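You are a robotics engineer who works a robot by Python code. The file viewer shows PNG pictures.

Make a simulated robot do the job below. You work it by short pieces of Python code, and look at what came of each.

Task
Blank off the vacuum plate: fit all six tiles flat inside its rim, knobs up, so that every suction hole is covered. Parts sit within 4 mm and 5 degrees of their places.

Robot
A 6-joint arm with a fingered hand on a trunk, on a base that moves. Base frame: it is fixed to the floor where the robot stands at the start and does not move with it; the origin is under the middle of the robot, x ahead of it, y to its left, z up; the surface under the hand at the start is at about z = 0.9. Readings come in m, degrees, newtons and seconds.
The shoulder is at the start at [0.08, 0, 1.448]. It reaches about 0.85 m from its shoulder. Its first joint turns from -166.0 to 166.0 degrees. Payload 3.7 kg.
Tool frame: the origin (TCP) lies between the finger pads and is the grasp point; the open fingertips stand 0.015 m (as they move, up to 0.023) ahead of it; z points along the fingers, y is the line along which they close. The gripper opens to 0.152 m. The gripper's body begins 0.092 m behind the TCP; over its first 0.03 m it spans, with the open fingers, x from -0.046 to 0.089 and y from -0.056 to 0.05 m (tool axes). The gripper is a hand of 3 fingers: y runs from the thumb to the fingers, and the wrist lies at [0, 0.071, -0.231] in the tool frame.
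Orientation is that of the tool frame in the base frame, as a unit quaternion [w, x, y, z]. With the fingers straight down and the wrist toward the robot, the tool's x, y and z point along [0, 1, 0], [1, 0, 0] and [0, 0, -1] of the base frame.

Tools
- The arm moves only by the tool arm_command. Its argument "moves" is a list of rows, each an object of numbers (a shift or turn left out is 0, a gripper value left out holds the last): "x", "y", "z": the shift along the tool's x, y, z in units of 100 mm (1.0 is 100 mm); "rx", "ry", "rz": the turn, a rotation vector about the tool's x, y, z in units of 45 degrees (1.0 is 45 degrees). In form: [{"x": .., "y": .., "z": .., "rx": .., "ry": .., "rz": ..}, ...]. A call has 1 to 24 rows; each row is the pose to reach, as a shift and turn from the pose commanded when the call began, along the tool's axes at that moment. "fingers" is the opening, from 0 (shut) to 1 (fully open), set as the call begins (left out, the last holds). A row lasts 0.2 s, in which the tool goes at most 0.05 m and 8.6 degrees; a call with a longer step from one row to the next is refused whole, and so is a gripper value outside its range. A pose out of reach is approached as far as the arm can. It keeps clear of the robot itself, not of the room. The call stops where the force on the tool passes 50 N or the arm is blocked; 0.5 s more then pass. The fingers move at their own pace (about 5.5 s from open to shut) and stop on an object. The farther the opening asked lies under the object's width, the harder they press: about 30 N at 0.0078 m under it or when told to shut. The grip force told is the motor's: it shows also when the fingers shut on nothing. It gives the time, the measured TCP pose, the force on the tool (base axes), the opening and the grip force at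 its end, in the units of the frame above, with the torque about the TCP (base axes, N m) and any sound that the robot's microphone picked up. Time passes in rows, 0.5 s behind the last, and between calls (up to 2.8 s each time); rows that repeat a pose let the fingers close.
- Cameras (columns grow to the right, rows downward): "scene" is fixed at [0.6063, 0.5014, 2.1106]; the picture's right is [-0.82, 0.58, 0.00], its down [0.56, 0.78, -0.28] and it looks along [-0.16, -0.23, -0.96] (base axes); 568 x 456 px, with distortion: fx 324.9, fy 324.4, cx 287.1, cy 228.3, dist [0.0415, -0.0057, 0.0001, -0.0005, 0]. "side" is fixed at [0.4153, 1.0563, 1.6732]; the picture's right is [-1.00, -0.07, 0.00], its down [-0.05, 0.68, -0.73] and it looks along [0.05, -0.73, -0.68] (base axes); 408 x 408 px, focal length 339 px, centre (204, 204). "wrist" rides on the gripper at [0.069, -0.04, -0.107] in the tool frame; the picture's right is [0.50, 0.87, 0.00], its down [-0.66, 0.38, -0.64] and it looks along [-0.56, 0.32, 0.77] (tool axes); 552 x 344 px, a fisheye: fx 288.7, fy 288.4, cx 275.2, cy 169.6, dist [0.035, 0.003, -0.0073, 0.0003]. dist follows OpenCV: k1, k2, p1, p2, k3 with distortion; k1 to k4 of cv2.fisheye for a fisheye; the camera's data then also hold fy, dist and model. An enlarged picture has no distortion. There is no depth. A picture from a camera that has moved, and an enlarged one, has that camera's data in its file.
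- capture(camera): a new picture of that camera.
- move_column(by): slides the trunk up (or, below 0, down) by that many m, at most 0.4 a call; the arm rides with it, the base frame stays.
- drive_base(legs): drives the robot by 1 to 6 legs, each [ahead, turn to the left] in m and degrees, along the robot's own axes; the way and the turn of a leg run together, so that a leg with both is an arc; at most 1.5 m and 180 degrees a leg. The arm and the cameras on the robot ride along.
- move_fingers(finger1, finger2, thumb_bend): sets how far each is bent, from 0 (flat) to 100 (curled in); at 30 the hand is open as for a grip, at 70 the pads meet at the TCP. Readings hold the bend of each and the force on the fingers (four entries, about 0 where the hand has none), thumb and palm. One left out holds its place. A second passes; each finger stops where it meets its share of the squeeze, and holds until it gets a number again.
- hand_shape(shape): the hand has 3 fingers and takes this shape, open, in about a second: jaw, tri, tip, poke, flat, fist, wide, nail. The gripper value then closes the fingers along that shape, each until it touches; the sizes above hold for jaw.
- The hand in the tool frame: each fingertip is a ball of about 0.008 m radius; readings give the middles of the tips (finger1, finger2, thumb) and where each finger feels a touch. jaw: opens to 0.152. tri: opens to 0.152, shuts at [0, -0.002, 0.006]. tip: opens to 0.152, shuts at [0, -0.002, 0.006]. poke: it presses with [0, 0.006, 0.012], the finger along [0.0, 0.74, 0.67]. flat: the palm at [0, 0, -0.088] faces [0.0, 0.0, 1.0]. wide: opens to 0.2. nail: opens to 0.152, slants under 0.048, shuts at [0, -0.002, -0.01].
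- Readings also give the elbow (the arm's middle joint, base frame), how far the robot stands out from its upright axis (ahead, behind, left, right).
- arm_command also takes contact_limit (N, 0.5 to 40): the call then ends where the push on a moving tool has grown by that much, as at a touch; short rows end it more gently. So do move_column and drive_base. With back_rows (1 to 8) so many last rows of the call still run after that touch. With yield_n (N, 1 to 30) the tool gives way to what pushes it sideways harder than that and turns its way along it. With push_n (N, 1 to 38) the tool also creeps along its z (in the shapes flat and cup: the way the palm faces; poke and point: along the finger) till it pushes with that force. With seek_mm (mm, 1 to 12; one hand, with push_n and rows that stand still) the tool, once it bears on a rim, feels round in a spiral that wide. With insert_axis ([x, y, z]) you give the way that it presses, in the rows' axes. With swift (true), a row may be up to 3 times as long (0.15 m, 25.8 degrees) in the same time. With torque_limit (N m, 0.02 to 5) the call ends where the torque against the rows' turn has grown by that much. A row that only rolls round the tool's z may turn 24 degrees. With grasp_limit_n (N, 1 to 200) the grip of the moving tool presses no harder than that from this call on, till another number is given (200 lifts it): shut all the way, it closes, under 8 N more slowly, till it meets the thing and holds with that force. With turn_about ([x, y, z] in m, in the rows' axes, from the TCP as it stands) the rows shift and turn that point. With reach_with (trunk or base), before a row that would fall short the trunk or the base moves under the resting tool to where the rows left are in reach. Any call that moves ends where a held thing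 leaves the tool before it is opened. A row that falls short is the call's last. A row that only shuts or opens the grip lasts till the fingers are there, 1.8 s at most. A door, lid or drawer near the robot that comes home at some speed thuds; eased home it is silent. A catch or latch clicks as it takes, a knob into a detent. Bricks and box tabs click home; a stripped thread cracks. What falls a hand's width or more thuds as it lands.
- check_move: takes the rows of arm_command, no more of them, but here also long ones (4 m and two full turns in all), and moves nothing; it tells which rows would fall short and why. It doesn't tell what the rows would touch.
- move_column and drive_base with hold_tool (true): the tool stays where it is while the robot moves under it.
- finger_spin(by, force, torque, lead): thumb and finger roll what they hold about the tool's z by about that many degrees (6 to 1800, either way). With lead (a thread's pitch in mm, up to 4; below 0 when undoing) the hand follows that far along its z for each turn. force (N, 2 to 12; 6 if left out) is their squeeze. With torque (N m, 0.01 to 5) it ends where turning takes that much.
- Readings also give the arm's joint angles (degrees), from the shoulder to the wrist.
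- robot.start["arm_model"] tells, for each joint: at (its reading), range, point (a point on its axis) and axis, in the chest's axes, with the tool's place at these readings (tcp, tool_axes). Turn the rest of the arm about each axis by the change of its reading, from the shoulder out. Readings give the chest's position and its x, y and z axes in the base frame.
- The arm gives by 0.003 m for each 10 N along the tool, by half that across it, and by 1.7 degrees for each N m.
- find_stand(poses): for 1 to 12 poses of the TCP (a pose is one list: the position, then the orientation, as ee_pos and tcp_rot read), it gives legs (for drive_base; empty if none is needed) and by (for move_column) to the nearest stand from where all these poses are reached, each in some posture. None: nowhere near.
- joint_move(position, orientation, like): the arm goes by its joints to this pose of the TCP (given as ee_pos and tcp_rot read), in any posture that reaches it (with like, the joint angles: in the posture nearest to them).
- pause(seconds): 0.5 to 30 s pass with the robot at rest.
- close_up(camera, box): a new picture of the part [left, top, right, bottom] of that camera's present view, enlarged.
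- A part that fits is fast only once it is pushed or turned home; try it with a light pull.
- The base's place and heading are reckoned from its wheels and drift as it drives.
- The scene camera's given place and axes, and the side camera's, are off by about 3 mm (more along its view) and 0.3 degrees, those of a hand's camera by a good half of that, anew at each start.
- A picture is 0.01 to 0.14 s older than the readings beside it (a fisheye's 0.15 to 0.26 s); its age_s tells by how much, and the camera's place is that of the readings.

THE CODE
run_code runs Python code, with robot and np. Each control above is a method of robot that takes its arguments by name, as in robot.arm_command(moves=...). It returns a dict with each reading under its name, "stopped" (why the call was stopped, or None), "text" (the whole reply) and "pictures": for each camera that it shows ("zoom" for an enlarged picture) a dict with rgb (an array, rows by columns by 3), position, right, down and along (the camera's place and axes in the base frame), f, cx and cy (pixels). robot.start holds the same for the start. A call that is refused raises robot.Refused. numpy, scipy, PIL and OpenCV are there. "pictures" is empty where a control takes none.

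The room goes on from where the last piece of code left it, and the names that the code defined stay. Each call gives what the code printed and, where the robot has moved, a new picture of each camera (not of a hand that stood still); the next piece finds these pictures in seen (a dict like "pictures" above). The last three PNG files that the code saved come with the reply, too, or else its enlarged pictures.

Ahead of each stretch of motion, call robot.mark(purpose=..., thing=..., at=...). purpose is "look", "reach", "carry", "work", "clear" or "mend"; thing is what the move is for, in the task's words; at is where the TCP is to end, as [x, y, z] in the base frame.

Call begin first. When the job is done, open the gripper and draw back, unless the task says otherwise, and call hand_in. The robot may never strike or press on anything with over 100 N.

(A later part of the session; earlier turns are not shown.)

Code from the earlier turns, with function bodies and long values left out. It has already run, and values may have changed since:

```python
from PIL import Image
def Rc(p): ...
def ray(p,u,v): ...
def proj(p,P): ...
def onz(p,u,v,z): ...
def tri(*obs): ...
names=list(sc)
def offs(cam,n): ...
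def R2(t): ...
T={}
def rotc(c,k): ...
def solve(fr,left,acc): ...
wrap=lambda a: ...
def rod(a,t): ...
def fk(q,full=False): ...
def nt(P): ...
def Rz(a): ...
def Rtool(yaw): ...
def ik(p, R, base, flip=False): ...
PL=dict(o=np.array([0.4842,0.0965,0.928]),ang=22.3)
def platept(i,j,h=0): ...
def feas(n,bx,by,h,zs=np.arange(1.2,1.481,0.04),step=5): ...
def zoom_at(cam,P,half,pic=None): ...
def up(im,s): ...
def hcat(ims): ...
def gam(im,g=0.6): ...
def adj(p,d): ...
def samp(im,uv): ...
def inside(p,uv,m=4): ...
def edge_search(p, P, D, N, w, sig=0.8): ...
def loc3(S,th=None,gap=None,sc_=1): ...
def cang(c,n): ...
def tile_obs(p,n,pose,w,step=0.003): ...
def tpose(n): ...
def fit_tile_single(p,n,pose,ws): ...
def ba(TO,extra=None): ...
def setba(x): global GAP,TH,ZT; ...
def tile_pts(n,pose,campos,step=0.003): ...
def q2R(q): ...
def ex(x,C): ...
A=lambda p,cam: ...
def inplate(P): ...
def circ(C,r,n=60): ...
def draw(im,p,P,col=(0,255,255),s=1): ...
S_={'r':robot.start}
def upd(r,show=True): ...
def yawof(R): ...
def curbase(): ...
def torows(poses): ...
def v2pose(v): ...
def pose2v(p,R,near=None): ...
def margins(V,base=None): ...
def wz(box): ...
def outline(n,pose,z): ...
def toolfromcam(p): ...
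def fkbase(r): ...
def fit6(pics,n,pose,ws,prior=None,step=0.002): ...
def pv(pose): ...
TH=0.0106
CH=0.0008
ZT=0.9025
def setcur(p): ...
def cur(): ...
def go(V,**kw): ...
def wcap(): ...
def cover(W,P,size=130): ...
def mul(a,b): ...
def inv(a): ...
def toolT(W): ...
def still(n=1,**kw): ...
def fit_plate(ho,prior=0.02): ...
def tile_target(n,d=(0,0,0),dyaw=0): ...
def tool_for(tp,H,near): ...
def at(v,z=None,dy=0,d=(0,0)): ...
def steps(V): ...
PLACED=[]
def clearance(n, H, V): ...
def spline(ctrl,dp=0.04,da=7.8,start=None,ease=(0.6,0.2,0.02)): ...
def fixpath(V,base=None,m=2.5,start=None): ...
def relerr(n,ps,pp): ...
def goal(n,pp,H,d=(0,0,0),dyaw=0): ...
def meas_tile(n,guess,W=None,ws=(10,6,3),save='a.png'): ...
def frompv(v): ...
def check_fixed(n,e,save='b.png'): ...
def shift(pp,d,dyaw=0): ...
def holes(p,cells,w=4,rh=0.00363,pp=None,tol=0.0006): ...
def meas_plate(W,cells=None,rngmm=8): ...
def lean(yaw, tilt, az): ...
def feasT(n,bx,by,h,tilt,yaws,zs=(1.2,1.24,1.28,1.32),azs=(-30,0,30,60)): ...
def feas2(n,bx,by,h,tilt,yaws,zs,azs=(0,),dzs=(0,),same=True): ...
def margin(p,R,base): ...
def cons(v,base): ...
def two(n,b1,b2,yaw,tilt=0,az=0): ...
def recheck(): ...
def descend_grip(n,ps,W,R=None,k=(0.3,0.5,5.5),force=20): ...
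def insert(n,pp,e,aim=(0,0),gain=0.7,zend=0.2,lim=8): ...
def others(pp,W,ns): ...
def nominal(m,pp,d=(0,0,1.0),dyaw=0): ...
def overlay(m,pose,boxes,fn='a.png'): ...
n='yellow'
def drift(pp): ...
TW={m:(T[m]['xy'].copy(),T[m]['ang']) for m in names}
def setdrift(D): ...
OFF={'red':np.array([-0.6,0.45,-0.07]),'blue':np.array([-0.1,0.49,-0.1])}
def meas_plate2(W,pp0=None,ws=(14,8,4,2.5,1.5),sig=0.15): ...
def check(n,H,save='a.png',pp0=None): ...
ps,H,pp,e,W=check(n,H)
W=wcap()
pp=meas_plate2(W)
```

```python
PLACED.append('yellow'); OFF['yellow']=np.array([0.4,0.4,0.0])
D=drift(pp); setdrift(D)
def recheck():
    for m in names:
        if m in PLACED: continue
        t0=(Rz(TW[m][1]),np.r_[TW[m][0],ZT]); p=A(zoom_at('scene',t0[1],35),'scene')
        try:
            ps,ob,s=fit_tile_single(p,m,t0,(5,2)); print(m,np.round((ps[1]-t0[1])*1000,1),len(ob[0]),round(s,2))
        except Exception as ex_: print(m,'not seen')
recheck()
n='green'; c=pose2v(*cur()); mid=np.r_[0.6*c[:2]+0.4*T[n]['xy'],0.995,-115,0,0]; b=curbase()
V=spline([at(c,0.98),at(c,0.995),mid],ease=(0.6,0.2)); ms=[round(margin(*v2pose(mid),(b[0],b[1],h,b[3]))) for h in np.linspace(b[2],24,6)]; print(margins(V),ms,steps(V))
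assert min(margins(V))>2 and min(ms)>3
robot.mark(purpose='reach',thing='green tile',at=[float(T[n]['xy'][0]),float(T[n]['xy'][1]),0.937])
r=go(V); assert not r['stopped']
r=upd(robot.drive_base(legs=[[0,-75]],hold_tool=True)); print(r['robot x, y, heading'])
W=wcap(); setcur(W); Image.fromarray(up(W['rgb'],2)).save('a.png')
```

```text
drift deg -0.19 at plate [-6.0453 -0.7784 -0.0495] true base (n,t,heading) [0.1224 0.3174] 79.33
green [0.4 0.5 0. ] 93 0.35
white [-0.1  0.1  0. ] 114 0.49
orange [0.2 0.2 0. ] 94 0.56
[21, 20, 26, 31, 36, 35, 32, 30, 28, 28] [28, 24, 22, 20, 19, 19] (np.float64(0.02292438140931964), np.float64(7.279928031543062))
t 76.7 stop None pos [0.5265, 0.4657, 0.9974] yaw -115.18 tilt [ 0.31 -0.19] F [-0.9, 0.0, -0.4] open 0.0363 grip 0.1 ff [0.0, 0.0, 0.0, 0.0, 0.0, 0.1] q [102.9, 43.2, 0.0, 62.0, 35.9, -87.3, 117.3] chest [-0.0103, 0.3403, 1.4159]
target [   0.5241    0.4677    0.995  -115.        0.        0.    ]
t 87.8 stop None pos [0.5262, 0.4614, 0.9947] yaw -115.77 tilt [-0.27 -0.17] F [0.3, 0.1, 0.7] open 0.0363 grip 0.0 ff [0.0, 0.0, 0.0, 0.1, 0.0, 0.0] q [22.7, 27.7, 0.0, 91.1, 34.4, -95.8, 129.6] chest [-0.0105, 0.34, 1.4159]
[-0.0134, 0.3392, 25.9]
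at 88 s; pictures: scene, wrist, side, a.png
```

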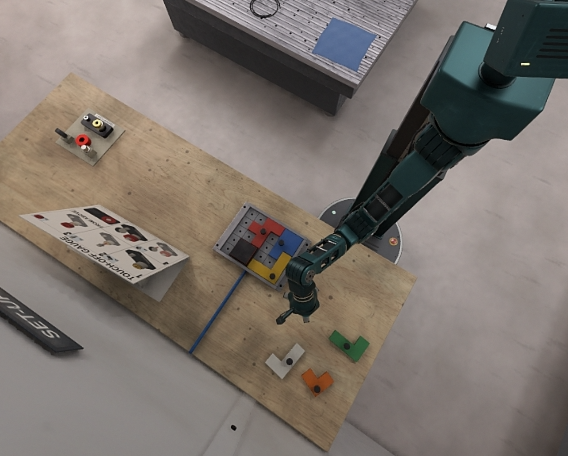

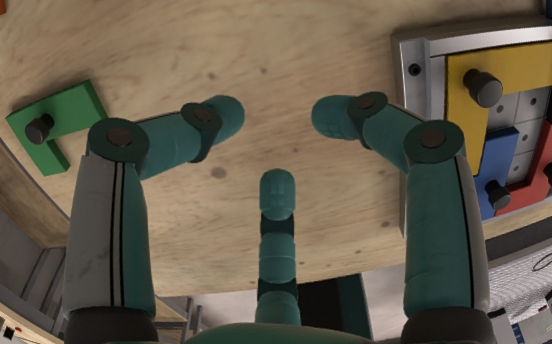

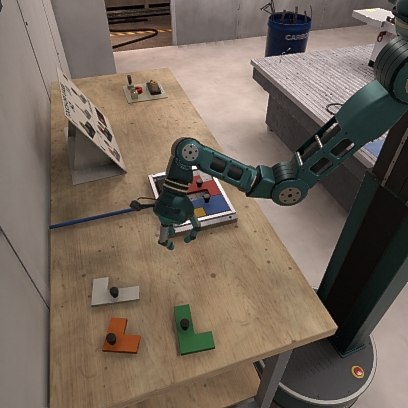

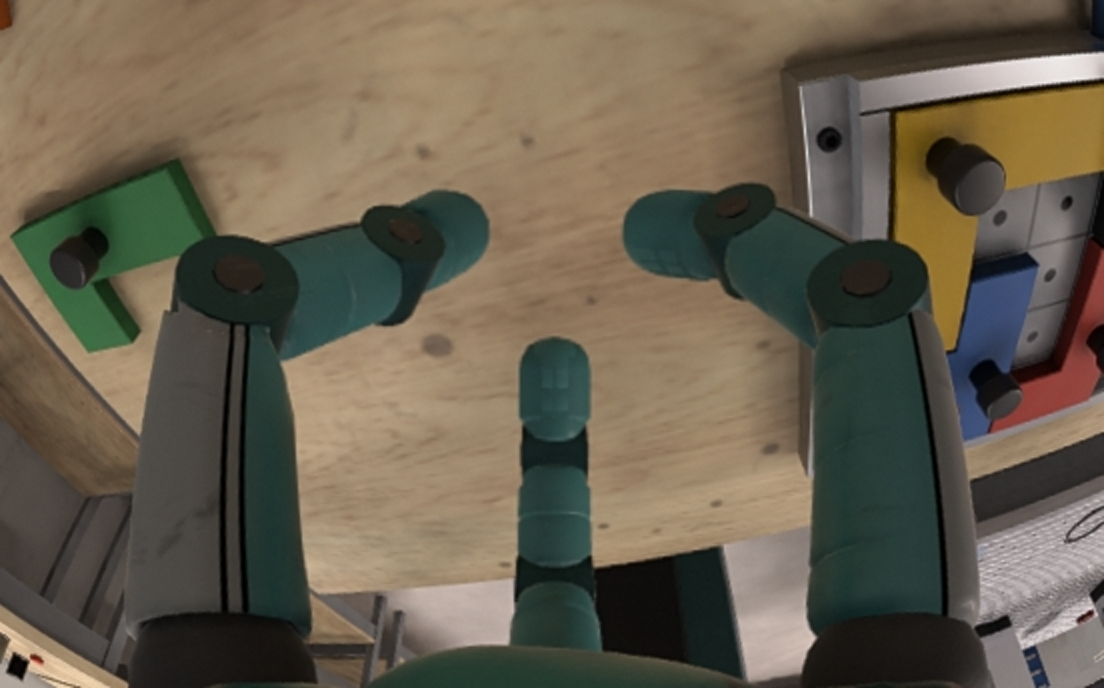

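```python
pp,ho=meas_plate(W,rngmm=12); pp=meas_plate2(W,pp,ws=(6,4,2.5,1.5)); D=drift(pp); setdrift(D)
ps,_,W,im=meas_tile(n,tpose(n),W); print(T[n]['xy'],T[n]['ang'],onz(A(W,'wrist'),35,133,ZT+.034))
assert np.linalg.norm(ps[1][:2]-T[n]['xy'])<0.006
b=curbase(); print([(y,two(n,b,b,y)) for y in (-30,-35,-40)])
c=pose2v(*cur()); g=np.r_[(ps[1][:2]+T[n]['xy'])/2,0.962,-37,0,0]
V=fixpath(spline([at(g,0.985,-4),g])); print(margins(V),steps(V)); assert min(margins(V))>1
r=go(V)
ps,H,W,im=meas_tile(n,ps)
```

```text
plate [ 0.4778  0.0819  0.9224 21.5451 -0.1468  0.1039] [(1, 3), (2, 3), (3, 3), (3, 4)] res 0.12 coarse [ 1.2  1.  -4.   0. ]
plate2 [ 0.4778  0.0821  0.9228 21.53   -0.2275  0.1713] [(1, 3), (2, 3), (3, 3), (3, 4)] edges 139 / 151 holeres 0.43 {'red': array([-0.31,  0.36, -0.04]), 'blue': array([ 0.33,  0.33, -0.17]), 'yellow': array([ 0.31,  0.03, -0.03])}
drift deg -0.57 at plate [-5.449  -5.1713  0.4455] true base (n,t,heading) [0.1217 0.3175] 4.36
green pose [ 0.4845  0.6662  0.9015 14.9488 -0.2059 -0.1278] inl 154 / 174 med 0.05 sd [0.03 0.05 0.05 0.02 0.03 0.01] 
  tool [   0.5257    0.4621    0.9958 -115.5624   -0.1571    0.3387] | knob mid in tool mm [-125.0787 -166.7012   64.9957] tilt in tool [-0.4419  0.1573]
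[0.4849 0.6658] 14.931013859404194 [0.4875 0.6616 0.9365]
[(-30, [6, -2, 10, 3]), (-35, [11, 0, 12, 5]), (-40, [12, 1, 15, 8])]
[18, 16, 14, 12, 10, 9, 7, 6, 5, 5, 6, 6, 6] (np.float64(0.02124500326163054), np.float64(7.6265103312518985))
t 90.7 stop None pos [0.4859, 0.6672, 0.9606] yaw -37.02 tilt [-0.05 -0.15] F [-0.2, 0.1, -0.4] open 0.0363 grip 0.1 ff [0.0, 0.1, 0.1, 0.0, 0.0, 0.0] q [-1.5, 48.6, 0.0, 43.6, 37.4, -107.8, 71.2] chest [-0.0105, 0.3401, 1.4159]
target [  0.4847   0.666    0.962  -37.       0.       0.    ]
green pose [ 0.4875  0.6656  0.9021 15.005   0.0271 -0.37  ] inl 172 / 175 med 0.05 sd [0.   0.   0.02 0.03 0.03 0.01] 
  tool [  0.4873   0.6666   0.9624 -37.0308  -0.1604  -0.1215] | knob mid in tool mm [-0.7801  0.4806 31.2589] tilt in tool [-0.2994 -0.0855]
at 91 s; pictures: scene, wrist, side, a.png
```

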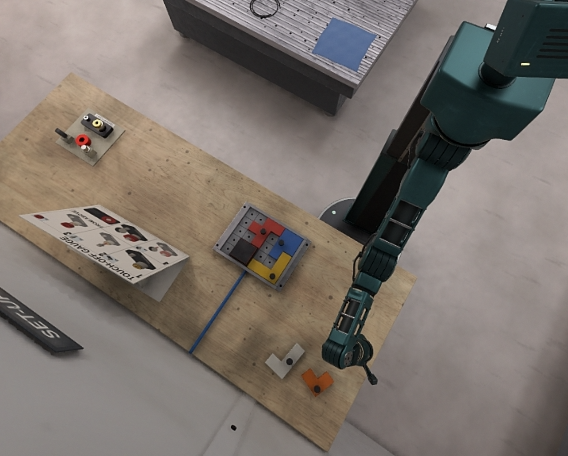

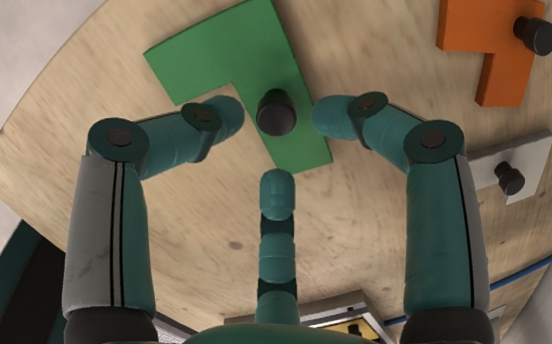

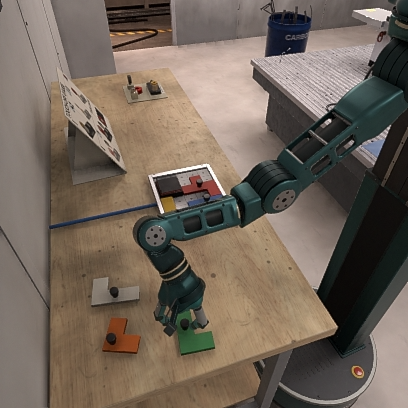

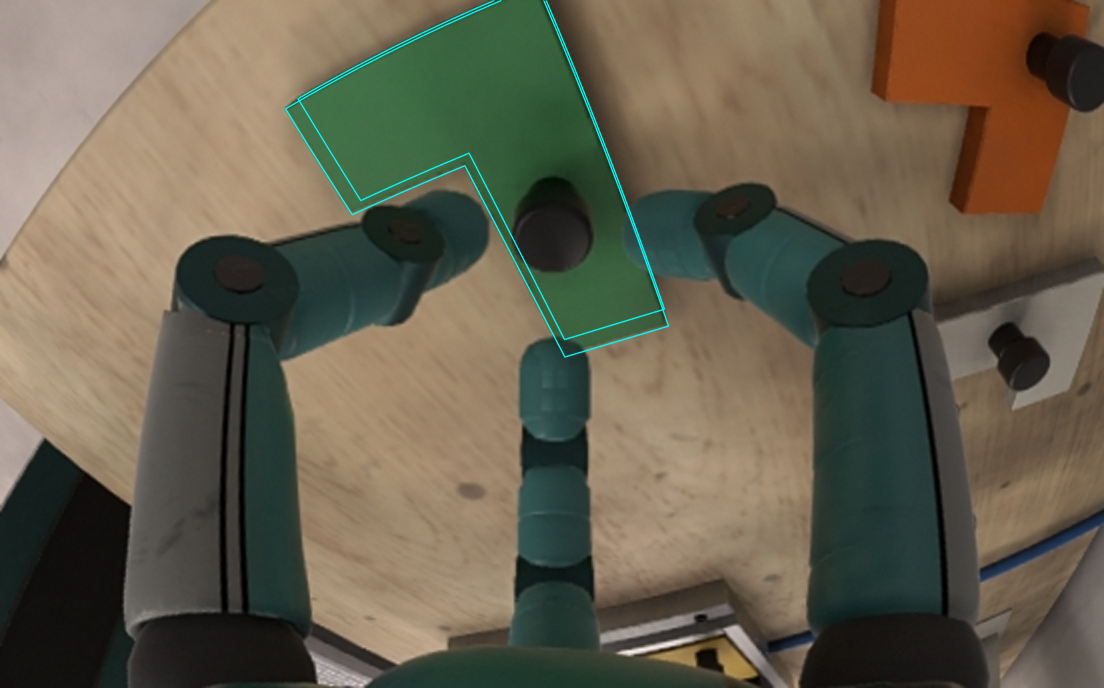

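```python
ps,H,W=descend_grip(n,ps,W,force=25)
c=pose2v(*cur()); g=tool_for(tile_target(n,(0,1.0,31)),H,-120)
V=fixpath(spline([at(c,0.965),at(c,1.0,-8),at(g,1.022),at(g,1.008),g],dp=0.04)); print(V,margins(V),steps(V),clearance(n,H,V))
```

```text
[8, 9, 11, 11, 11]
t 92.2 stop None pos [0.4853, 0.6657, 0.9348] yaw -37.18 tilt [ 0.05 -0.1 ] F [-0.6, 0.7, -0.2] open 0.0363 grip 0.0 ff [0.0, 0.1, 0.0, 0.0, 0.0, 0.0] q [-1.4, 49.5, 0.0, 35.8, 36.2, -102.4, 66.9] chest [-0.0106, 0.3403, 1.4159]
target [  0.4869   0.6657   0.9366 -37.0308   0.       0.    ]
t 93.7 stop None pos [0.4853, 0.6656, 0.9345] yaw -37.18 tilt [ 0.05 -0.1 ] F [-1.2, -0.7, 0.3] open 0.0157 grip 17.6 ff [16.4, 13.7, 0.0, 0.2, 17.5, 0.0] q [-1.3, 49.5, 0.0, 35.8, 36.3, -102.4, 66.9] chest [-0.0105, 0.3403, 1.4159]
[[0.0114, 0.0061, 0.0057], [-0.0094, 0.0045, 0.0062], [0.001, -0.0086, 0.0056]]
green pose [ 0.4875  0.6643  0.9023 14.9061 -0.2172 -0.2264] inl 134 / 141 med 0.06 sd [0.   0.01 0.02 0.03 0.04 0.01] 
  tool [  0.4847   0.6648   0.9348 -37.103   -0.3003  -0.0168] | knob mid in tool mm [1.2798 2.393  3.4883] tilt in tool [-0.1927 -0.1171]
[[   0.4847    0.6649    0.9465  -37.2679   -0.3      -0.017 ]
 [   0.4852    0.6653    0.97    -38.9546   -0.2918   -0.0255]
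 [   0.4889    0.6578    0.9898  -44.4595   -0.2221   -0.0839]
 [   0.4968    0.6285    0.9971  -51.7218   -0.0704   -0.2079]
 [   0.5059    0.5976    1.0015  -58.6432    0.0994   -0.3871]
 [   0.5148    0.5654    1.0048  -65.3561    0.2621   -0.61  ]
 [   0.5224    0.5312    1.0074  -71.9444    0.3969   -0.8462]
 [   0.5276    0.4945    1.0097  -78.4476    0.4882   -1.0473]
 [   0.5299    0.4555    1.0116  -84.8906    0.5268   -1.1576]
 [   0.5289    0.4146    1.0134  -91.3229    0.5121   -1.1322]
 [   0.5252    0.3726    1.015   -97.7582    0.4524   -0.9558]
 [   0.5195    0.3302    1.0164 -104.1975    0.3641   -0.6538]
 [   0.5133    0.2882    1.0175 -110.6421    0.2714   -0.2939]
 [   0.5087    0.2473    1.0176 -117.0917    0.2051    0.0191]
 [   0.508     0.2267    1.0045 -120.4785    0.1987    0.1067]
 [   0.508     0.2267    0.9905 -120.4785    0.1987    0.1067]
 [   0.508     0.2267    0.9858 -120.4785    0.1987    0.1067]
 [   0.508     0.2267    0.9853 -120.4785    0.1987    0.1067]] [9, 5, 4, 3, 2, 3, 3, 3, 3, 3, 3, 2, 3, 4, 7, 8, 9, 9] (np.float64(0.042779010172011016), np.float64(7.265341539470895)) [134.3 133.6 129.4 118.2 113.8 111.8  86.4  53.4  43.8  40.   25.4  25.9  26.8  27.8  15.2   7.2   5.    5. ]
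at 94 s; pictures: scene, wrist, side, a.png
```

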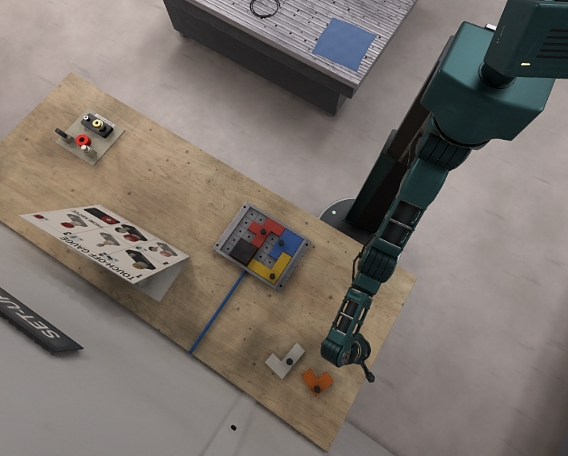

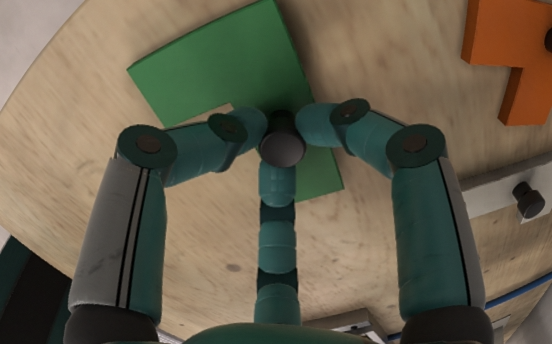

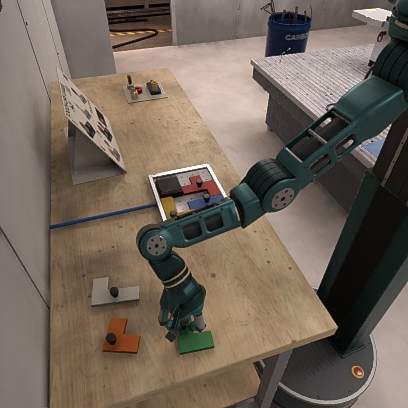

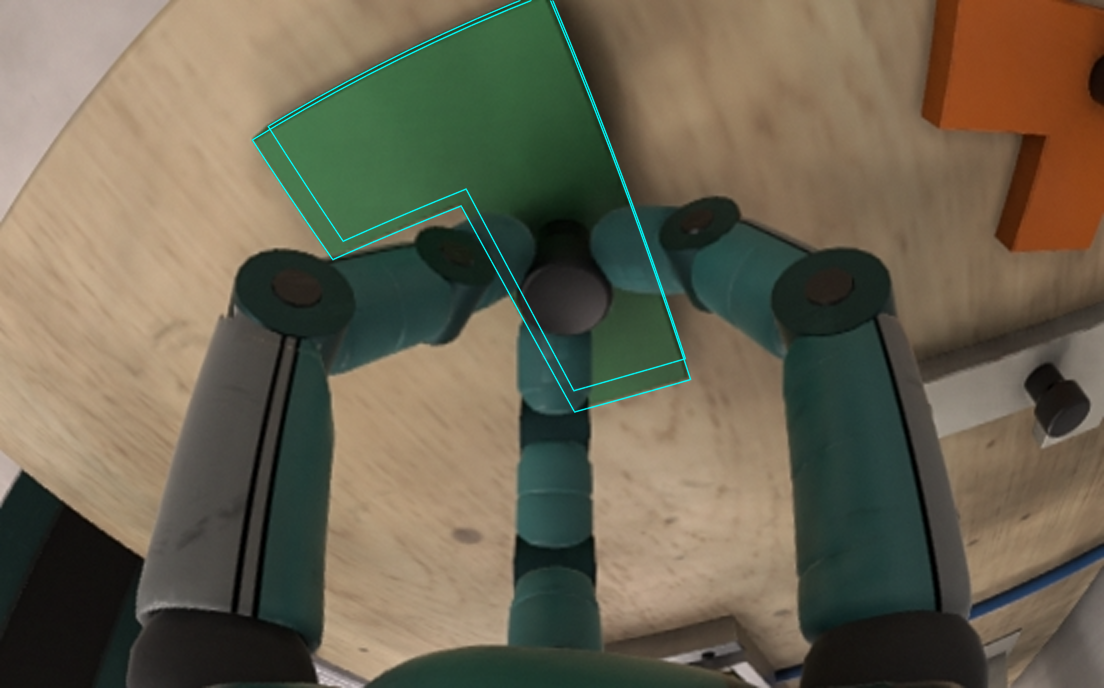

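```python
g=tool_for(tile_target(n,(0,1.0,34)),H,-120)
V=fixpath(spline([at(c,0.965),at(c,0.995,-8),at(g,1.016),at(g,1.006),g],dp=0.04)); cl=clearance(n,H,V); print(margins(V),cl); assert cl.min()>4
robot.mark(purpose='carry',thing='green tile',at=[float(g[0]),float(g[1]),float(g[2]-0.033)])
r=go(V)
W=wcap(); ps,H,W,im=meas_tile(n,mul(toolT(W),H),W); setcur(W)
pp=meas_plate2(W,ws=(22,14,8,4,2.5,1.5)); e=relerr(n,ps,pp)
def showplate(im,W,pp,fn='a.png'):
    for m in PLACED: draw(im,A(W,'wrist'),outline(m,nominal(m,pp,(*OFF[m][:2],1.05),OFF[m][2]),TH-CH),(255,255,0),s=2)
    Image.fromarray(im).save(fn)
showplate(im,W,pp); check_fixed(n,e)
```

```text
[9, 5, 4, 3, 2, 3, 3, 3, 3, 2, 2, 3, 4, 6, 8, 9, 9] [134.3 133.5 128.4 118.5 117.4 106.4  73.   39.1  39.   33.8  20.4  21.3  22.2  19.    7.5   5.5   5. ]
t 97.4 stop None pos [0.5079, 0.2262, 0.9877] yaw -120.38 tilt [-0.12  0.86] F [-0.3, 0.1, -1.6] open 0.0155 grip 25.1 ff [23.1, 20.9, 0.1, 0.0, 23.0, 0.0] q [53.3, 31.7, 0.0, 81.5, 42.5, -105.9, 108.1] chest [-0.011, 0.3392, 1.4171]
target [   0.508     0.2267    0.9883 -120.4785    0.1987    0.1067]
green pose [  0.5067   0.2228   0.9546 -68.4472  -0.3125   2.0067] inl 130 / 138 med 0.08 sd [0.01 0.   0.02 0.03 0.04 0.01] 
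  tool [   0.5078    0.2258    0.9866 -120.3205    0.7116    0.2646] | knob mid in tool mm [1.4006 2.4951 2.9753] tilt in tool [ 0.9871 -1.7632]
plate2 [ 0.4784  0.0808  0.9215 21.6893 -0.1945 -0.0063] [(0, 0), (1, 0), (2, 0), (2, 1)] edges 152 / 154 holeres 0.19 {'red': array([-0.62,  0.54, -0.04]), 'blue': array([-0.04,  0.5 , -0.09]), 'yellow': array([0.46, 0.38, 0.05])}
green vs place: mm [-1.2235  1.3785 33.5685] yaw -0.13 tilt [0.6342 1.9141]
fixed cams: 237 0.11288946951735185
green vs place: mm [-1.1071  1.3691 32.9858] yaw -0.11 tilt [0.9381 1.7961]
at 97 s; pictures: scene, wrist, side, a.png, b.png
```

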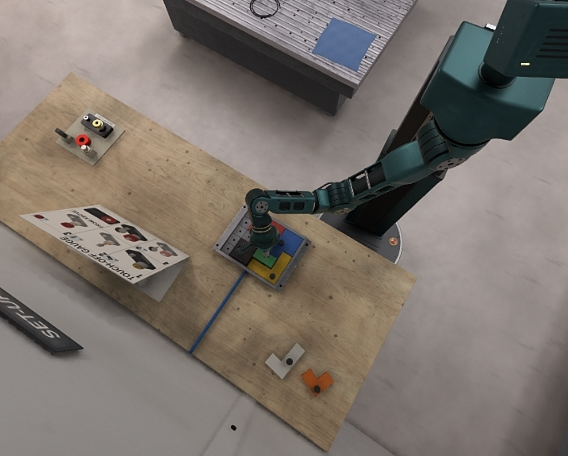

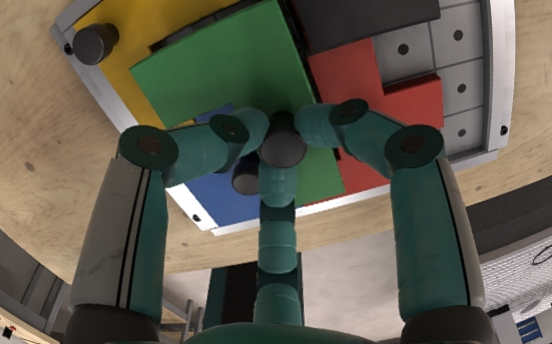

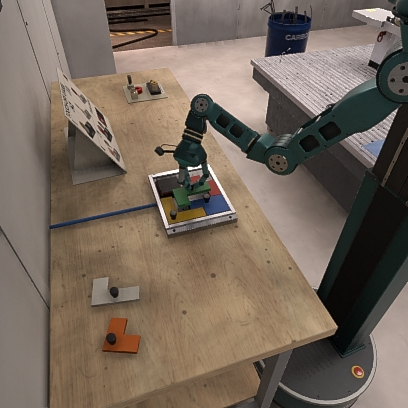

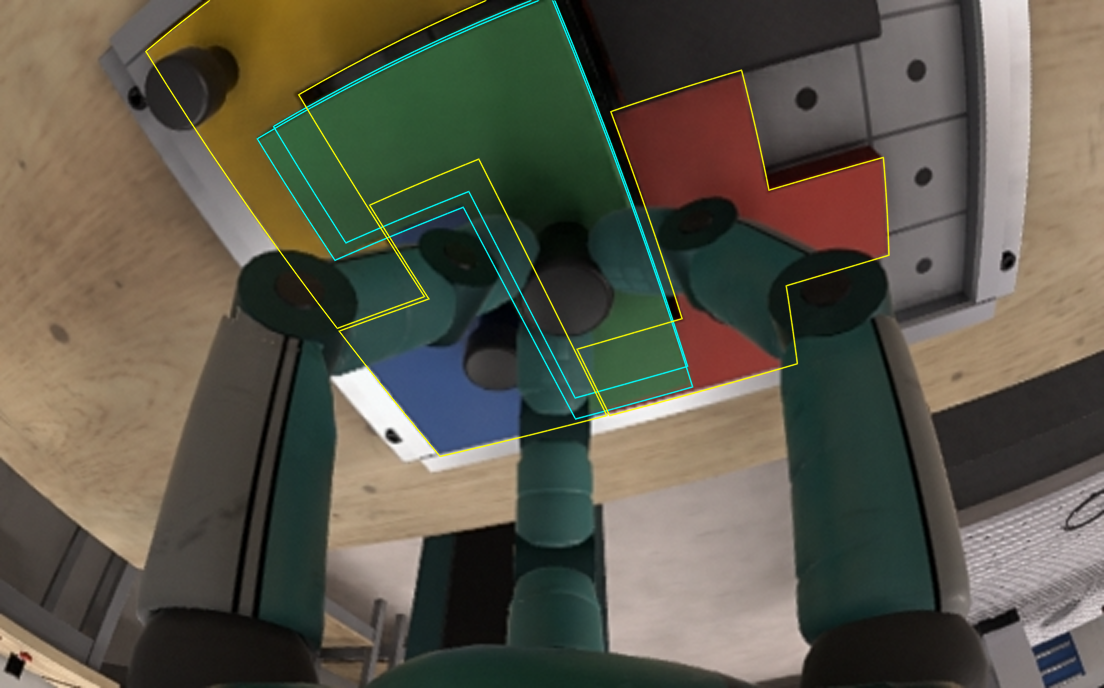

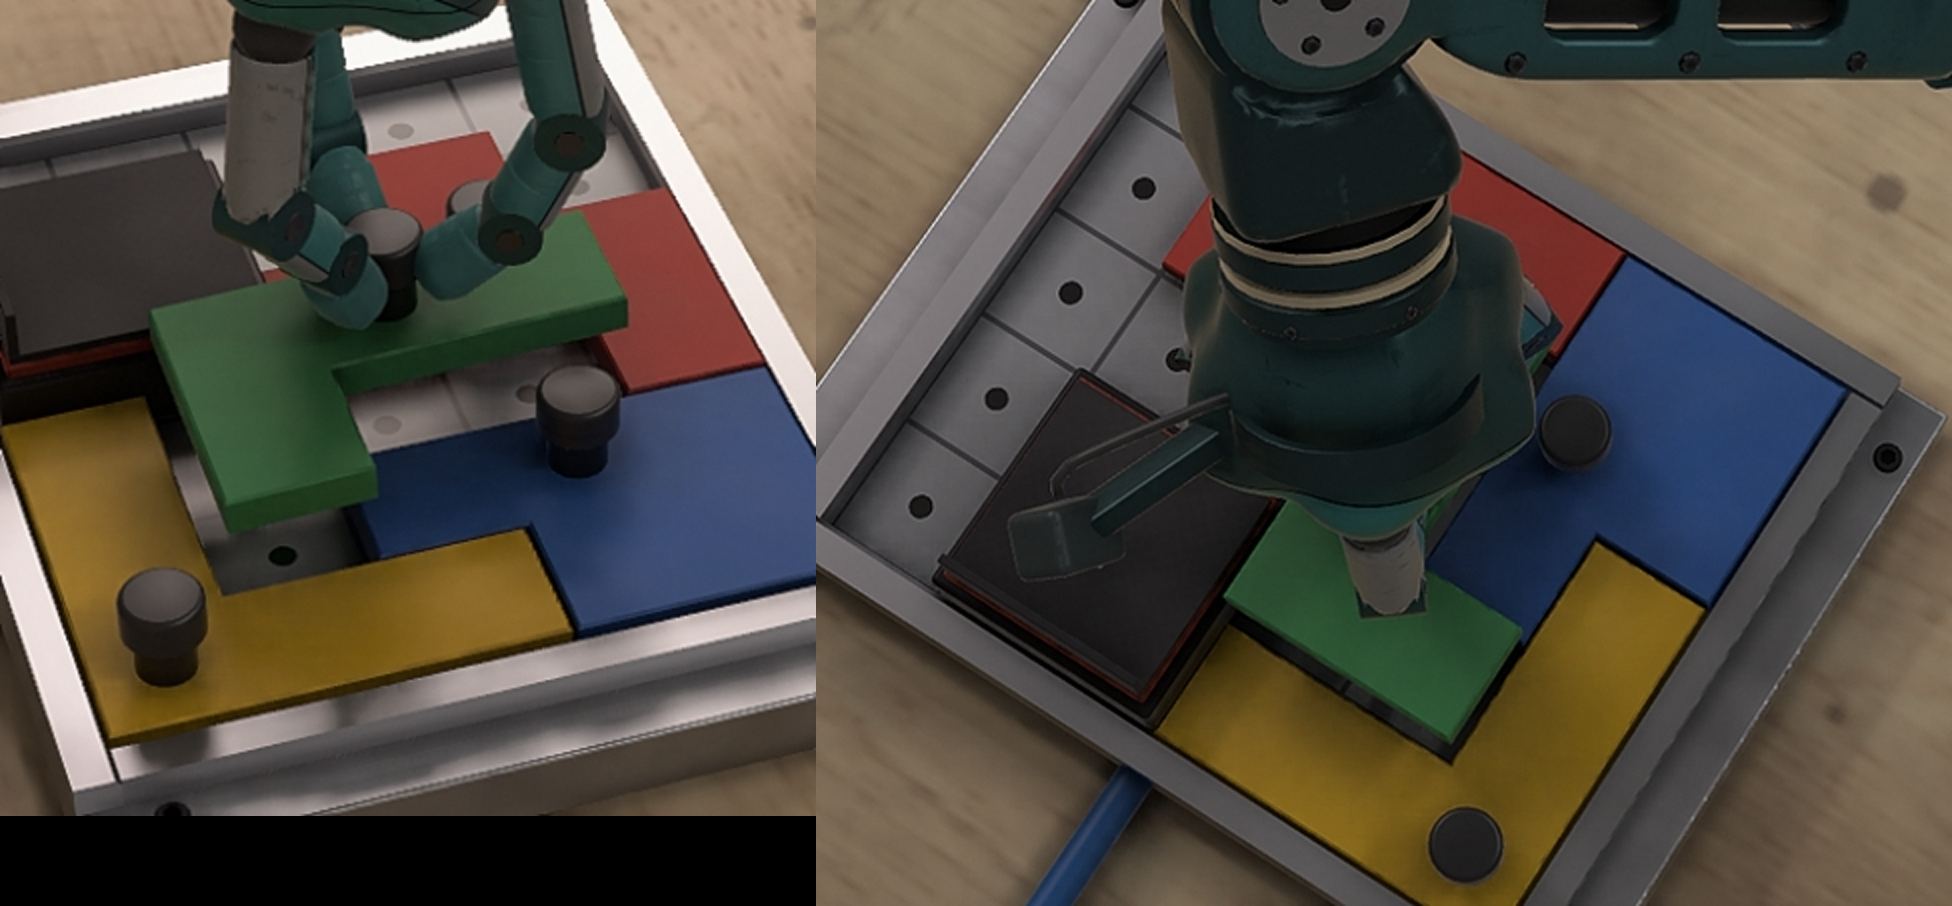

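```python
PL['o'][:2]=pp[1][:2]; PL['ang']=pv(pp)[3]; OFF.update(S_['off'])
V=spline([goal(n,pp,H,(0.1,0.7,30)),goal(n,pp,H,(0.1,0.6,25)),goal(n,pp,H,(0.1,0.55,15))],dp=0.01,da=1.5)
r=go(V,contact_limit=5)
ps,H,pp,e,W=check(n,H); check_fixed(n,e,'a.png')
```

```text
t 99.3 stop None pos [0.509, 0.2252, 0.9667] yaw -120.49 tilt [1.88 0.79] F [-0.4, 0.0, -1.1] open 0.0154 grip 25.1 ff [23.3, 21.3, 0.1, 0.0, 23.1, 0.0] q [53.7, 29.6, 0.0, 80.7, 42.7, -102.4, 104.7] chest [-0.011, 0.3394, 1.4171]
target [   0.5082    0.2254    0.968  -120.1678    0.834    -1.7461]
green pose [  0.5067   0.2232   0.9337 -68.5477  -0.1594   0.0183] inl 110 / 114 med 0.05 sd [0.01 0.   0.03 0.04 0.05 0.01] 
  tool [   0.5075    0.226     0.9665 -120.3989    0.6815   -1.8437] | knob mid in tool mm [0.627  2.7651 3.7659] tilt in tool [ 1.1802 -1.6672]
plate2 [ 0.477   0.0808  0.9209 21.5321 -0.0569 -0.0613] [(0, 0), (1, 0), (2, 0), (2, 1)] edges 185 / 208 holeres 1.07 {'red': array([-0.64,  0.59,  0.02]), 'blue': array([ 0.08,  0.34, -0.23]), 'yellow': array([ 1.43,  0.03, -0.05])}
green vs place: mm [-0.0247  1.578  12.8529] yaw -0.08 tilt [-0.0661  0.1117]
fixed cams: 174 0.1926914042227717
green vs place: mm [ 0.5282  2.332  12.1142] yaw -0.18 tilt [-0.154   0.0235]
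at 99 s; pictures: scene, wrist, side, a.png
```

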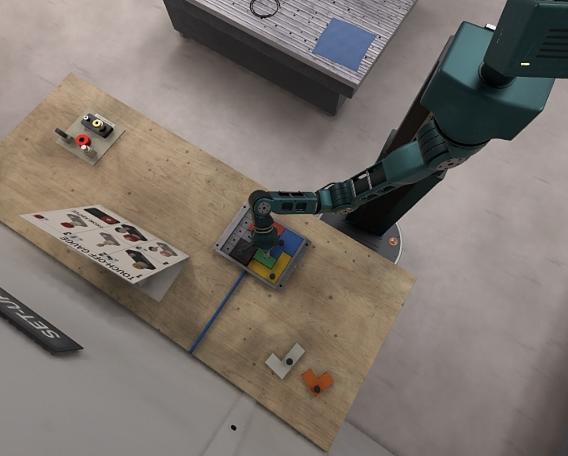

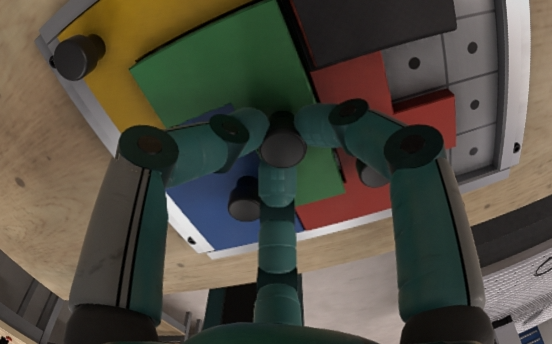

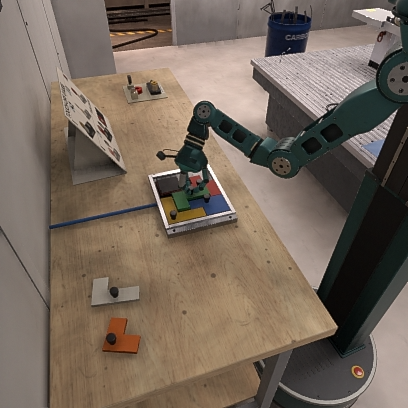

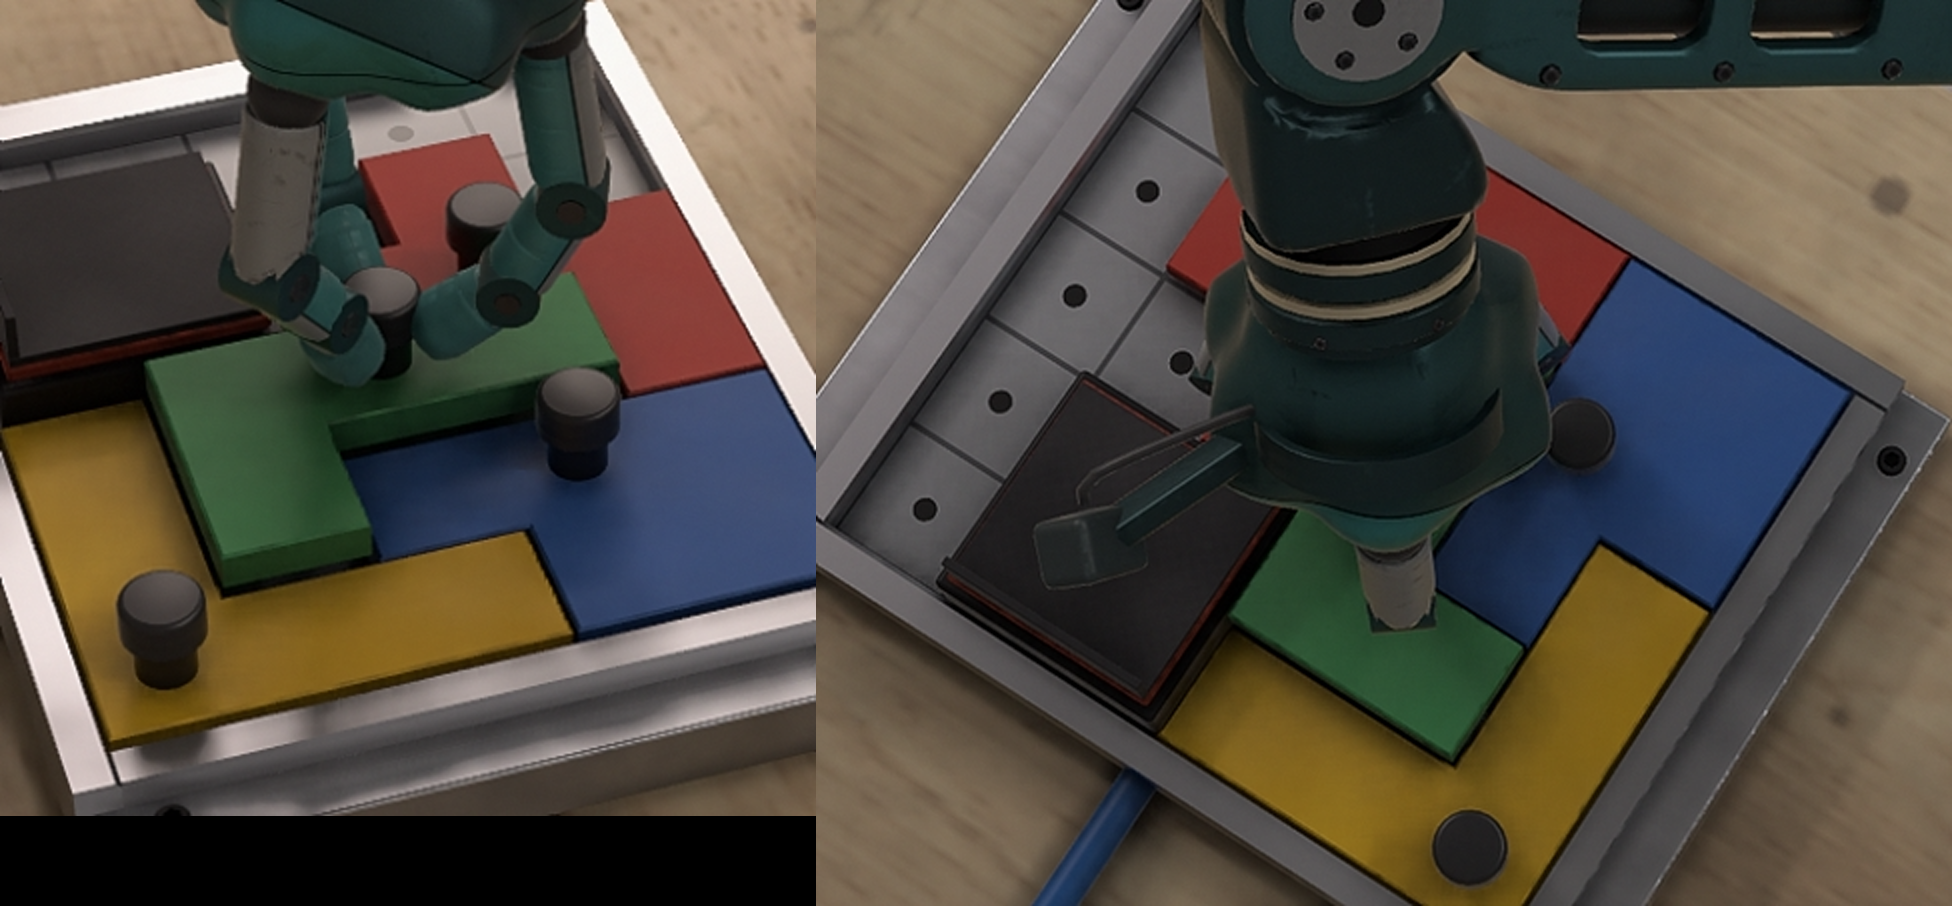

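```python
def insert2(pp,dx,dy,da,dz,lim=8):
    V=[shift(pp,(dx*0.7,dy*0.7,-0.1),da*0.7),shift(pp,(dx,dy,-0.5),da),shift(pp,(dx,dy,-1.6),da)]
    zs=np.r_[np.linspace(-1.6,dz+1.6,max(2,int(abs(dz)/2.6)))[1:],dz+0.4,dz,dz-0.02]
    return go(np.array(V+[shift(pp,(dx,dy,z),da) for z in zs]),contact_limit=lim)
Hprev=H
insert2(pp,-0.3,-1.25,0.1,-12.8)
W=wcap(); pp=meas_plate2(W); setcur(W); relerr(n,mul(toolT(W),Hprev),pp)
ps,H,W,im=meas_tile(n,mul(toolT(W),Hprev),W); e=relerr(n,ps,pp)
Image.fromarray(up(zoom_at('side',platept(2,3),40)['rgb'],2)).save('a.png')
```

```text
t 101.6 stop None pos [0.5095, 0.2254, 0.9544] yaw -120.49 tilt [1.96 0.65] F [0.8, 0.2, -1.5] open 0.0154 grip 25.1 ff [23.3, 21.4, 0.0, 0.1, 23.1, 0.0] q [53.7, 29.2, 0.0, 78.7, 42.3, -100.6, 103.0] chest [-0.011, 0.3394, 1.4171]
target [   0.5076    0.2247    0.9537 -120.2989    0.6815   -1.8437]
plate2 [ 0.4764  0.0805  0.9225 21.53   -0.2901  0.0617] [(0, 0), (1, 0), (2, 0), (2, 1)] edges 197 / 202 holeres 0.32 {'red': array([-0.64,  0.53, -0.04]), 'blue': array([-0.04,  0.54, -0.16]), 'yellow': array([0.55, 0.41, 0.02])}
green vs place: mm [0.4618 0.7721 0.6938] yaw -0.1 tilt [ 0.0143 -0.0647]
green pose [  0.507    0.2224   0.9226 -68.5365  -0.2712   0.1557] inl 111 / 116 med 0.07 sd [0.01 0.   0.03 0.04 0.05 0.01] 
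  tool [   0.5077    0.2252    0.9553 -120.4187    0.5872   -1.8555] | knob mid in tool mm [0.7334 2.7234 3.6684] tilt in tool [ 1.2994 -1.7581]
green vs place: mm [0.4831 0.7329 0.7947] yaw -0.07 tilt [0.0521 0.0805]
at 102 s; pictures: scene, wrist, side, a.png
```

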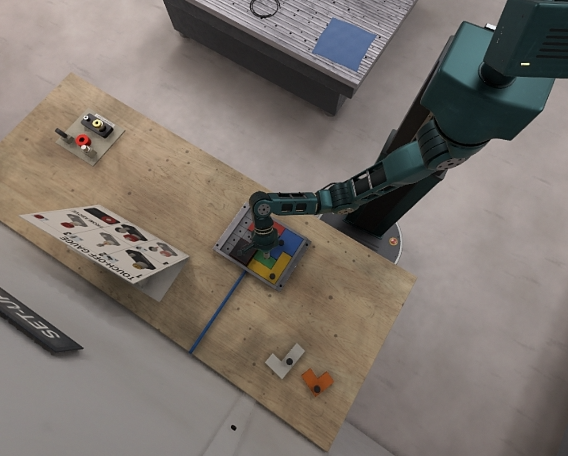

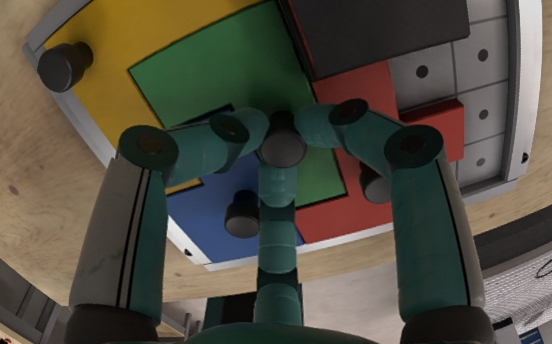

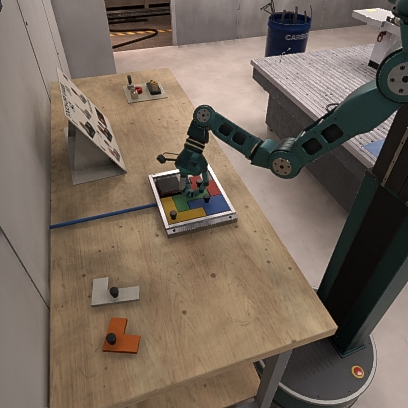

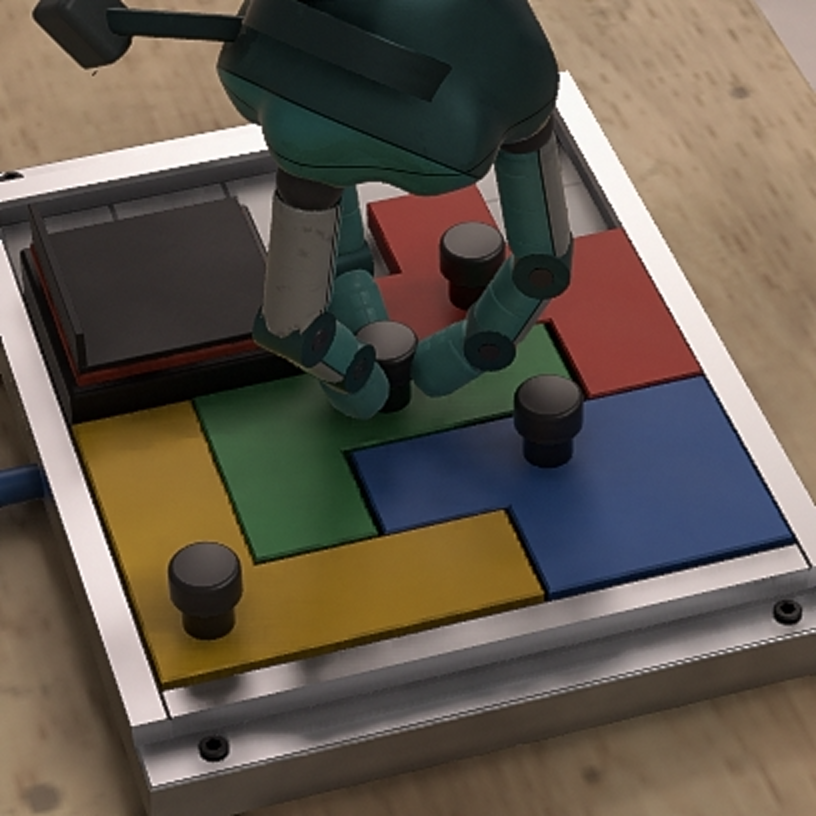

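```python
robot.mark(purpose='clear',thing='green tile',at=[float(a) for a in cur()[0]])
still(1,fingers=0.22)
PLACED.append('green'); OFF['green']=np.array([0.5,0.75,-0.08])
W=wcap(); pp=meas_plate2(W); setcur(W); D=drift(pp); setdrift(D); recheck()
for m in names: T[m]['turn']=wrap(PL['ang']+90*T[m]['k']-T[m]['ang'])
b=curbase(); print(b,T['white'],T['orange']['turn'])
n='white'
for z in (1.19,1.22,1.25,1.28):
    bb=(*b[:3],z); print(z,[(y,t,round(margin(np.r_[T[n]['xy'],ZT+.035],lean(y,t,15),bb))) for y in (-87,-90) for t in (7,8,9,10,11)])
for z in (1.22,1.26,1.30,1.34):
    bb=(*b[:3],z); print('place',z,[(t,[round(margin(platept(3,0,h),Rz(T[n]['turn'])@lean(-89,t,15),bb)) for h in (0.035,0.085)]) for t in (0,5,9)])
for z in (1.22,1.26,1.30):
    bb=(*b[:3],z); print('orange',z,[(y,t,round(margin(np.r_[T['orange']['xy'],ZT+.035],lean(y,t,31),bb))) for y in (200,-125) for t in (0,3,5,7)])
for z in (1.26,1.30,1.34,1.38,1.42):
    bb=(*b[:3],z); print('o place',z,[(y,t,[round(margin(platept(0,0,h),Rz(T['orange']['turn'])@lean(y,t,31),bb)) for h in (0.035,0.08)]) for y in (200,-125) for t in (0,5)])
```

```text
t 102.7 stop None pos [0.5095, 0.2254, 0.9543] yaw -120.49 tilt [1.96 0.65] F [-0.6, -0.6, 0.6] open 0.0355 grip 0.0 ff [0.0, 0.0, 0.0, 0.0, 0.0, 0.1] q [53.8, 29.2, 0.0, 78.5, 42.4, -100.5, 102.9] chest [-0.0113, 0.3395, 1.4171]
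plate2 [ 0.4763  0.0807  0.9227 21.5432 -0.3142  0.0488] [(0, 0), (1, 0), (2, 0), (2, 1)] edges 240 / 255 holeres 0.23 {'red': array([-0.65,  0.53, -0.05]), 'blue': array([-0.13,  0.67, -0.11]), 'yellow': array([0.58, 0.5 , 0.01]), 'green': array([ 0.58,  0.35, -0.3 ])}
drift deg -0.56 at plate [-6.962  -6.5159  0.1512] true base (n,t,heading) [0.1228 0.3181] 4.37
white [-0.1  0.1  0. ] 111 0.44
orange [0.1 0.2 0. ] 94 0.61
(-0.0113, 0.3395, np.float64(25.868075314401587), 1.4171) {'xy': array([0.6694, 0.5894]), 'ang': np.float64(12.359381070191267), 'poly': array([[ 0.5, -0.5],
       [ 0.5, -1.5],
       [ 1.5, -1.5],
       [ 1.5,  0.5],
       [-1.5,  0.5],
       [-1.5, -0.5]]), 'cells': [(-1, 0), (0, 0), (1, -1), (1, 0)], 'cell': (3, 0), 'k': 2, 'turn': np.float64(-170.81620556297867)} -158.07503523744225
1.19 [(-87, 7, 5), (-87, 8, 9), (-87, 9, 13), (-87, 10, 17), (-87, 11, 21), (-90, 7, 9), (-90, 8, 13), (-90, 9, 17), (-90, 10, 20), (-90, 11, 24)]
1.22 [(-87, 7, 3), (-87, 8, 7), (-87, 9, 11), (-87, 10, 15), (-87, 11, 19), (-90, 7, 7), (-90, 8, 11), (-90, 9, 14), (-90, 10, 18), (-90, 11, 22)]
1.25 [(-87, 7, -99), (-87, 8, 4), (-87, 9, 7), (-87, 10, 11), (-87, 11, 15), (-90, 7, 3), (-90, 8, 7), (-90, 9, 11), (-90, 10, 14), (-90, 11, 18)]
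1.28 [(-87, 7, -99), (-87, 8, -99), (-87, 9, 2), (-87, 10, 6), (-87, 11, 10), (-90, 7, -99), (-90, 8, 2), (-90, 9, 6), (-90, 10, 9), (-90, 11, 13)]
place 1.22 [(0, [15, 11]), (5, [16, 12]), (9, [17, 13])]
place 1.26 [(0, [20, 15]), (5, [20, 15]), (9, [21, 16])]
place 1.3 [(0, [25, 19]), (5, [25, 19]), (9, [23, 20])]
place 1.34 [(0, [30, 23]), (5, [26, 24]), (9, [14, 25])]
orange 1.22 [(200, 0, 1), (200, 3, 4), (200, 5, 4), (200, 7, 4), (-125, 0, -99), (-125, 3, 6), (-125, 5, 14), (-125, 7, 21)]
orange 1.26 [(200, 0, -99), (200, 3, 5), (200, 5, 5), (200, 7, 5), (-125, 0, -99), (-125, 3, 1), (-125, 5, 8), (-125, 7, 15)]
orange 1.3 [(200, 0, -99), (200, 3, -99), (200, 5, 6), (200, 7, 6), (-125, 0, -99), (-125, 3, -99), (-125, 5, 0), (-125, 7, 7)]
o place 1.26 [(200, 0, [-12, -16]), (200, 5, [-11, -14]), (-125, 0, [3, -2]), (-125, 5, [4, 0])]
o place 1.3 [(200, 0, [-8, -12]), (200, 5, [-7, -11]), (-125, 0, [7, 2]), (-125, 5, [8, 4])]
o place 1.34 [(200, 0, [-3, -8]), (200, 5, [-3, -8]), (-125, 0, [12, 7]), (-125, 5, [13, 8])]
o place 1.38 [(200, 0, [2, -4]), (200, 5, [2, -3]), (-125, 0, [18, 12]), (-125, 5, [18, 12])]
o place 1.42 [(200, 0, [9, 1]), (200, 5, [9, 2]), (-125, 0, [24, 17]), (-125, 5, [24, 17])]
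at 103 s; pictures: scene, wrist, side, 701_zoom.png, 702_zoom.png, 703_zoom.png
```

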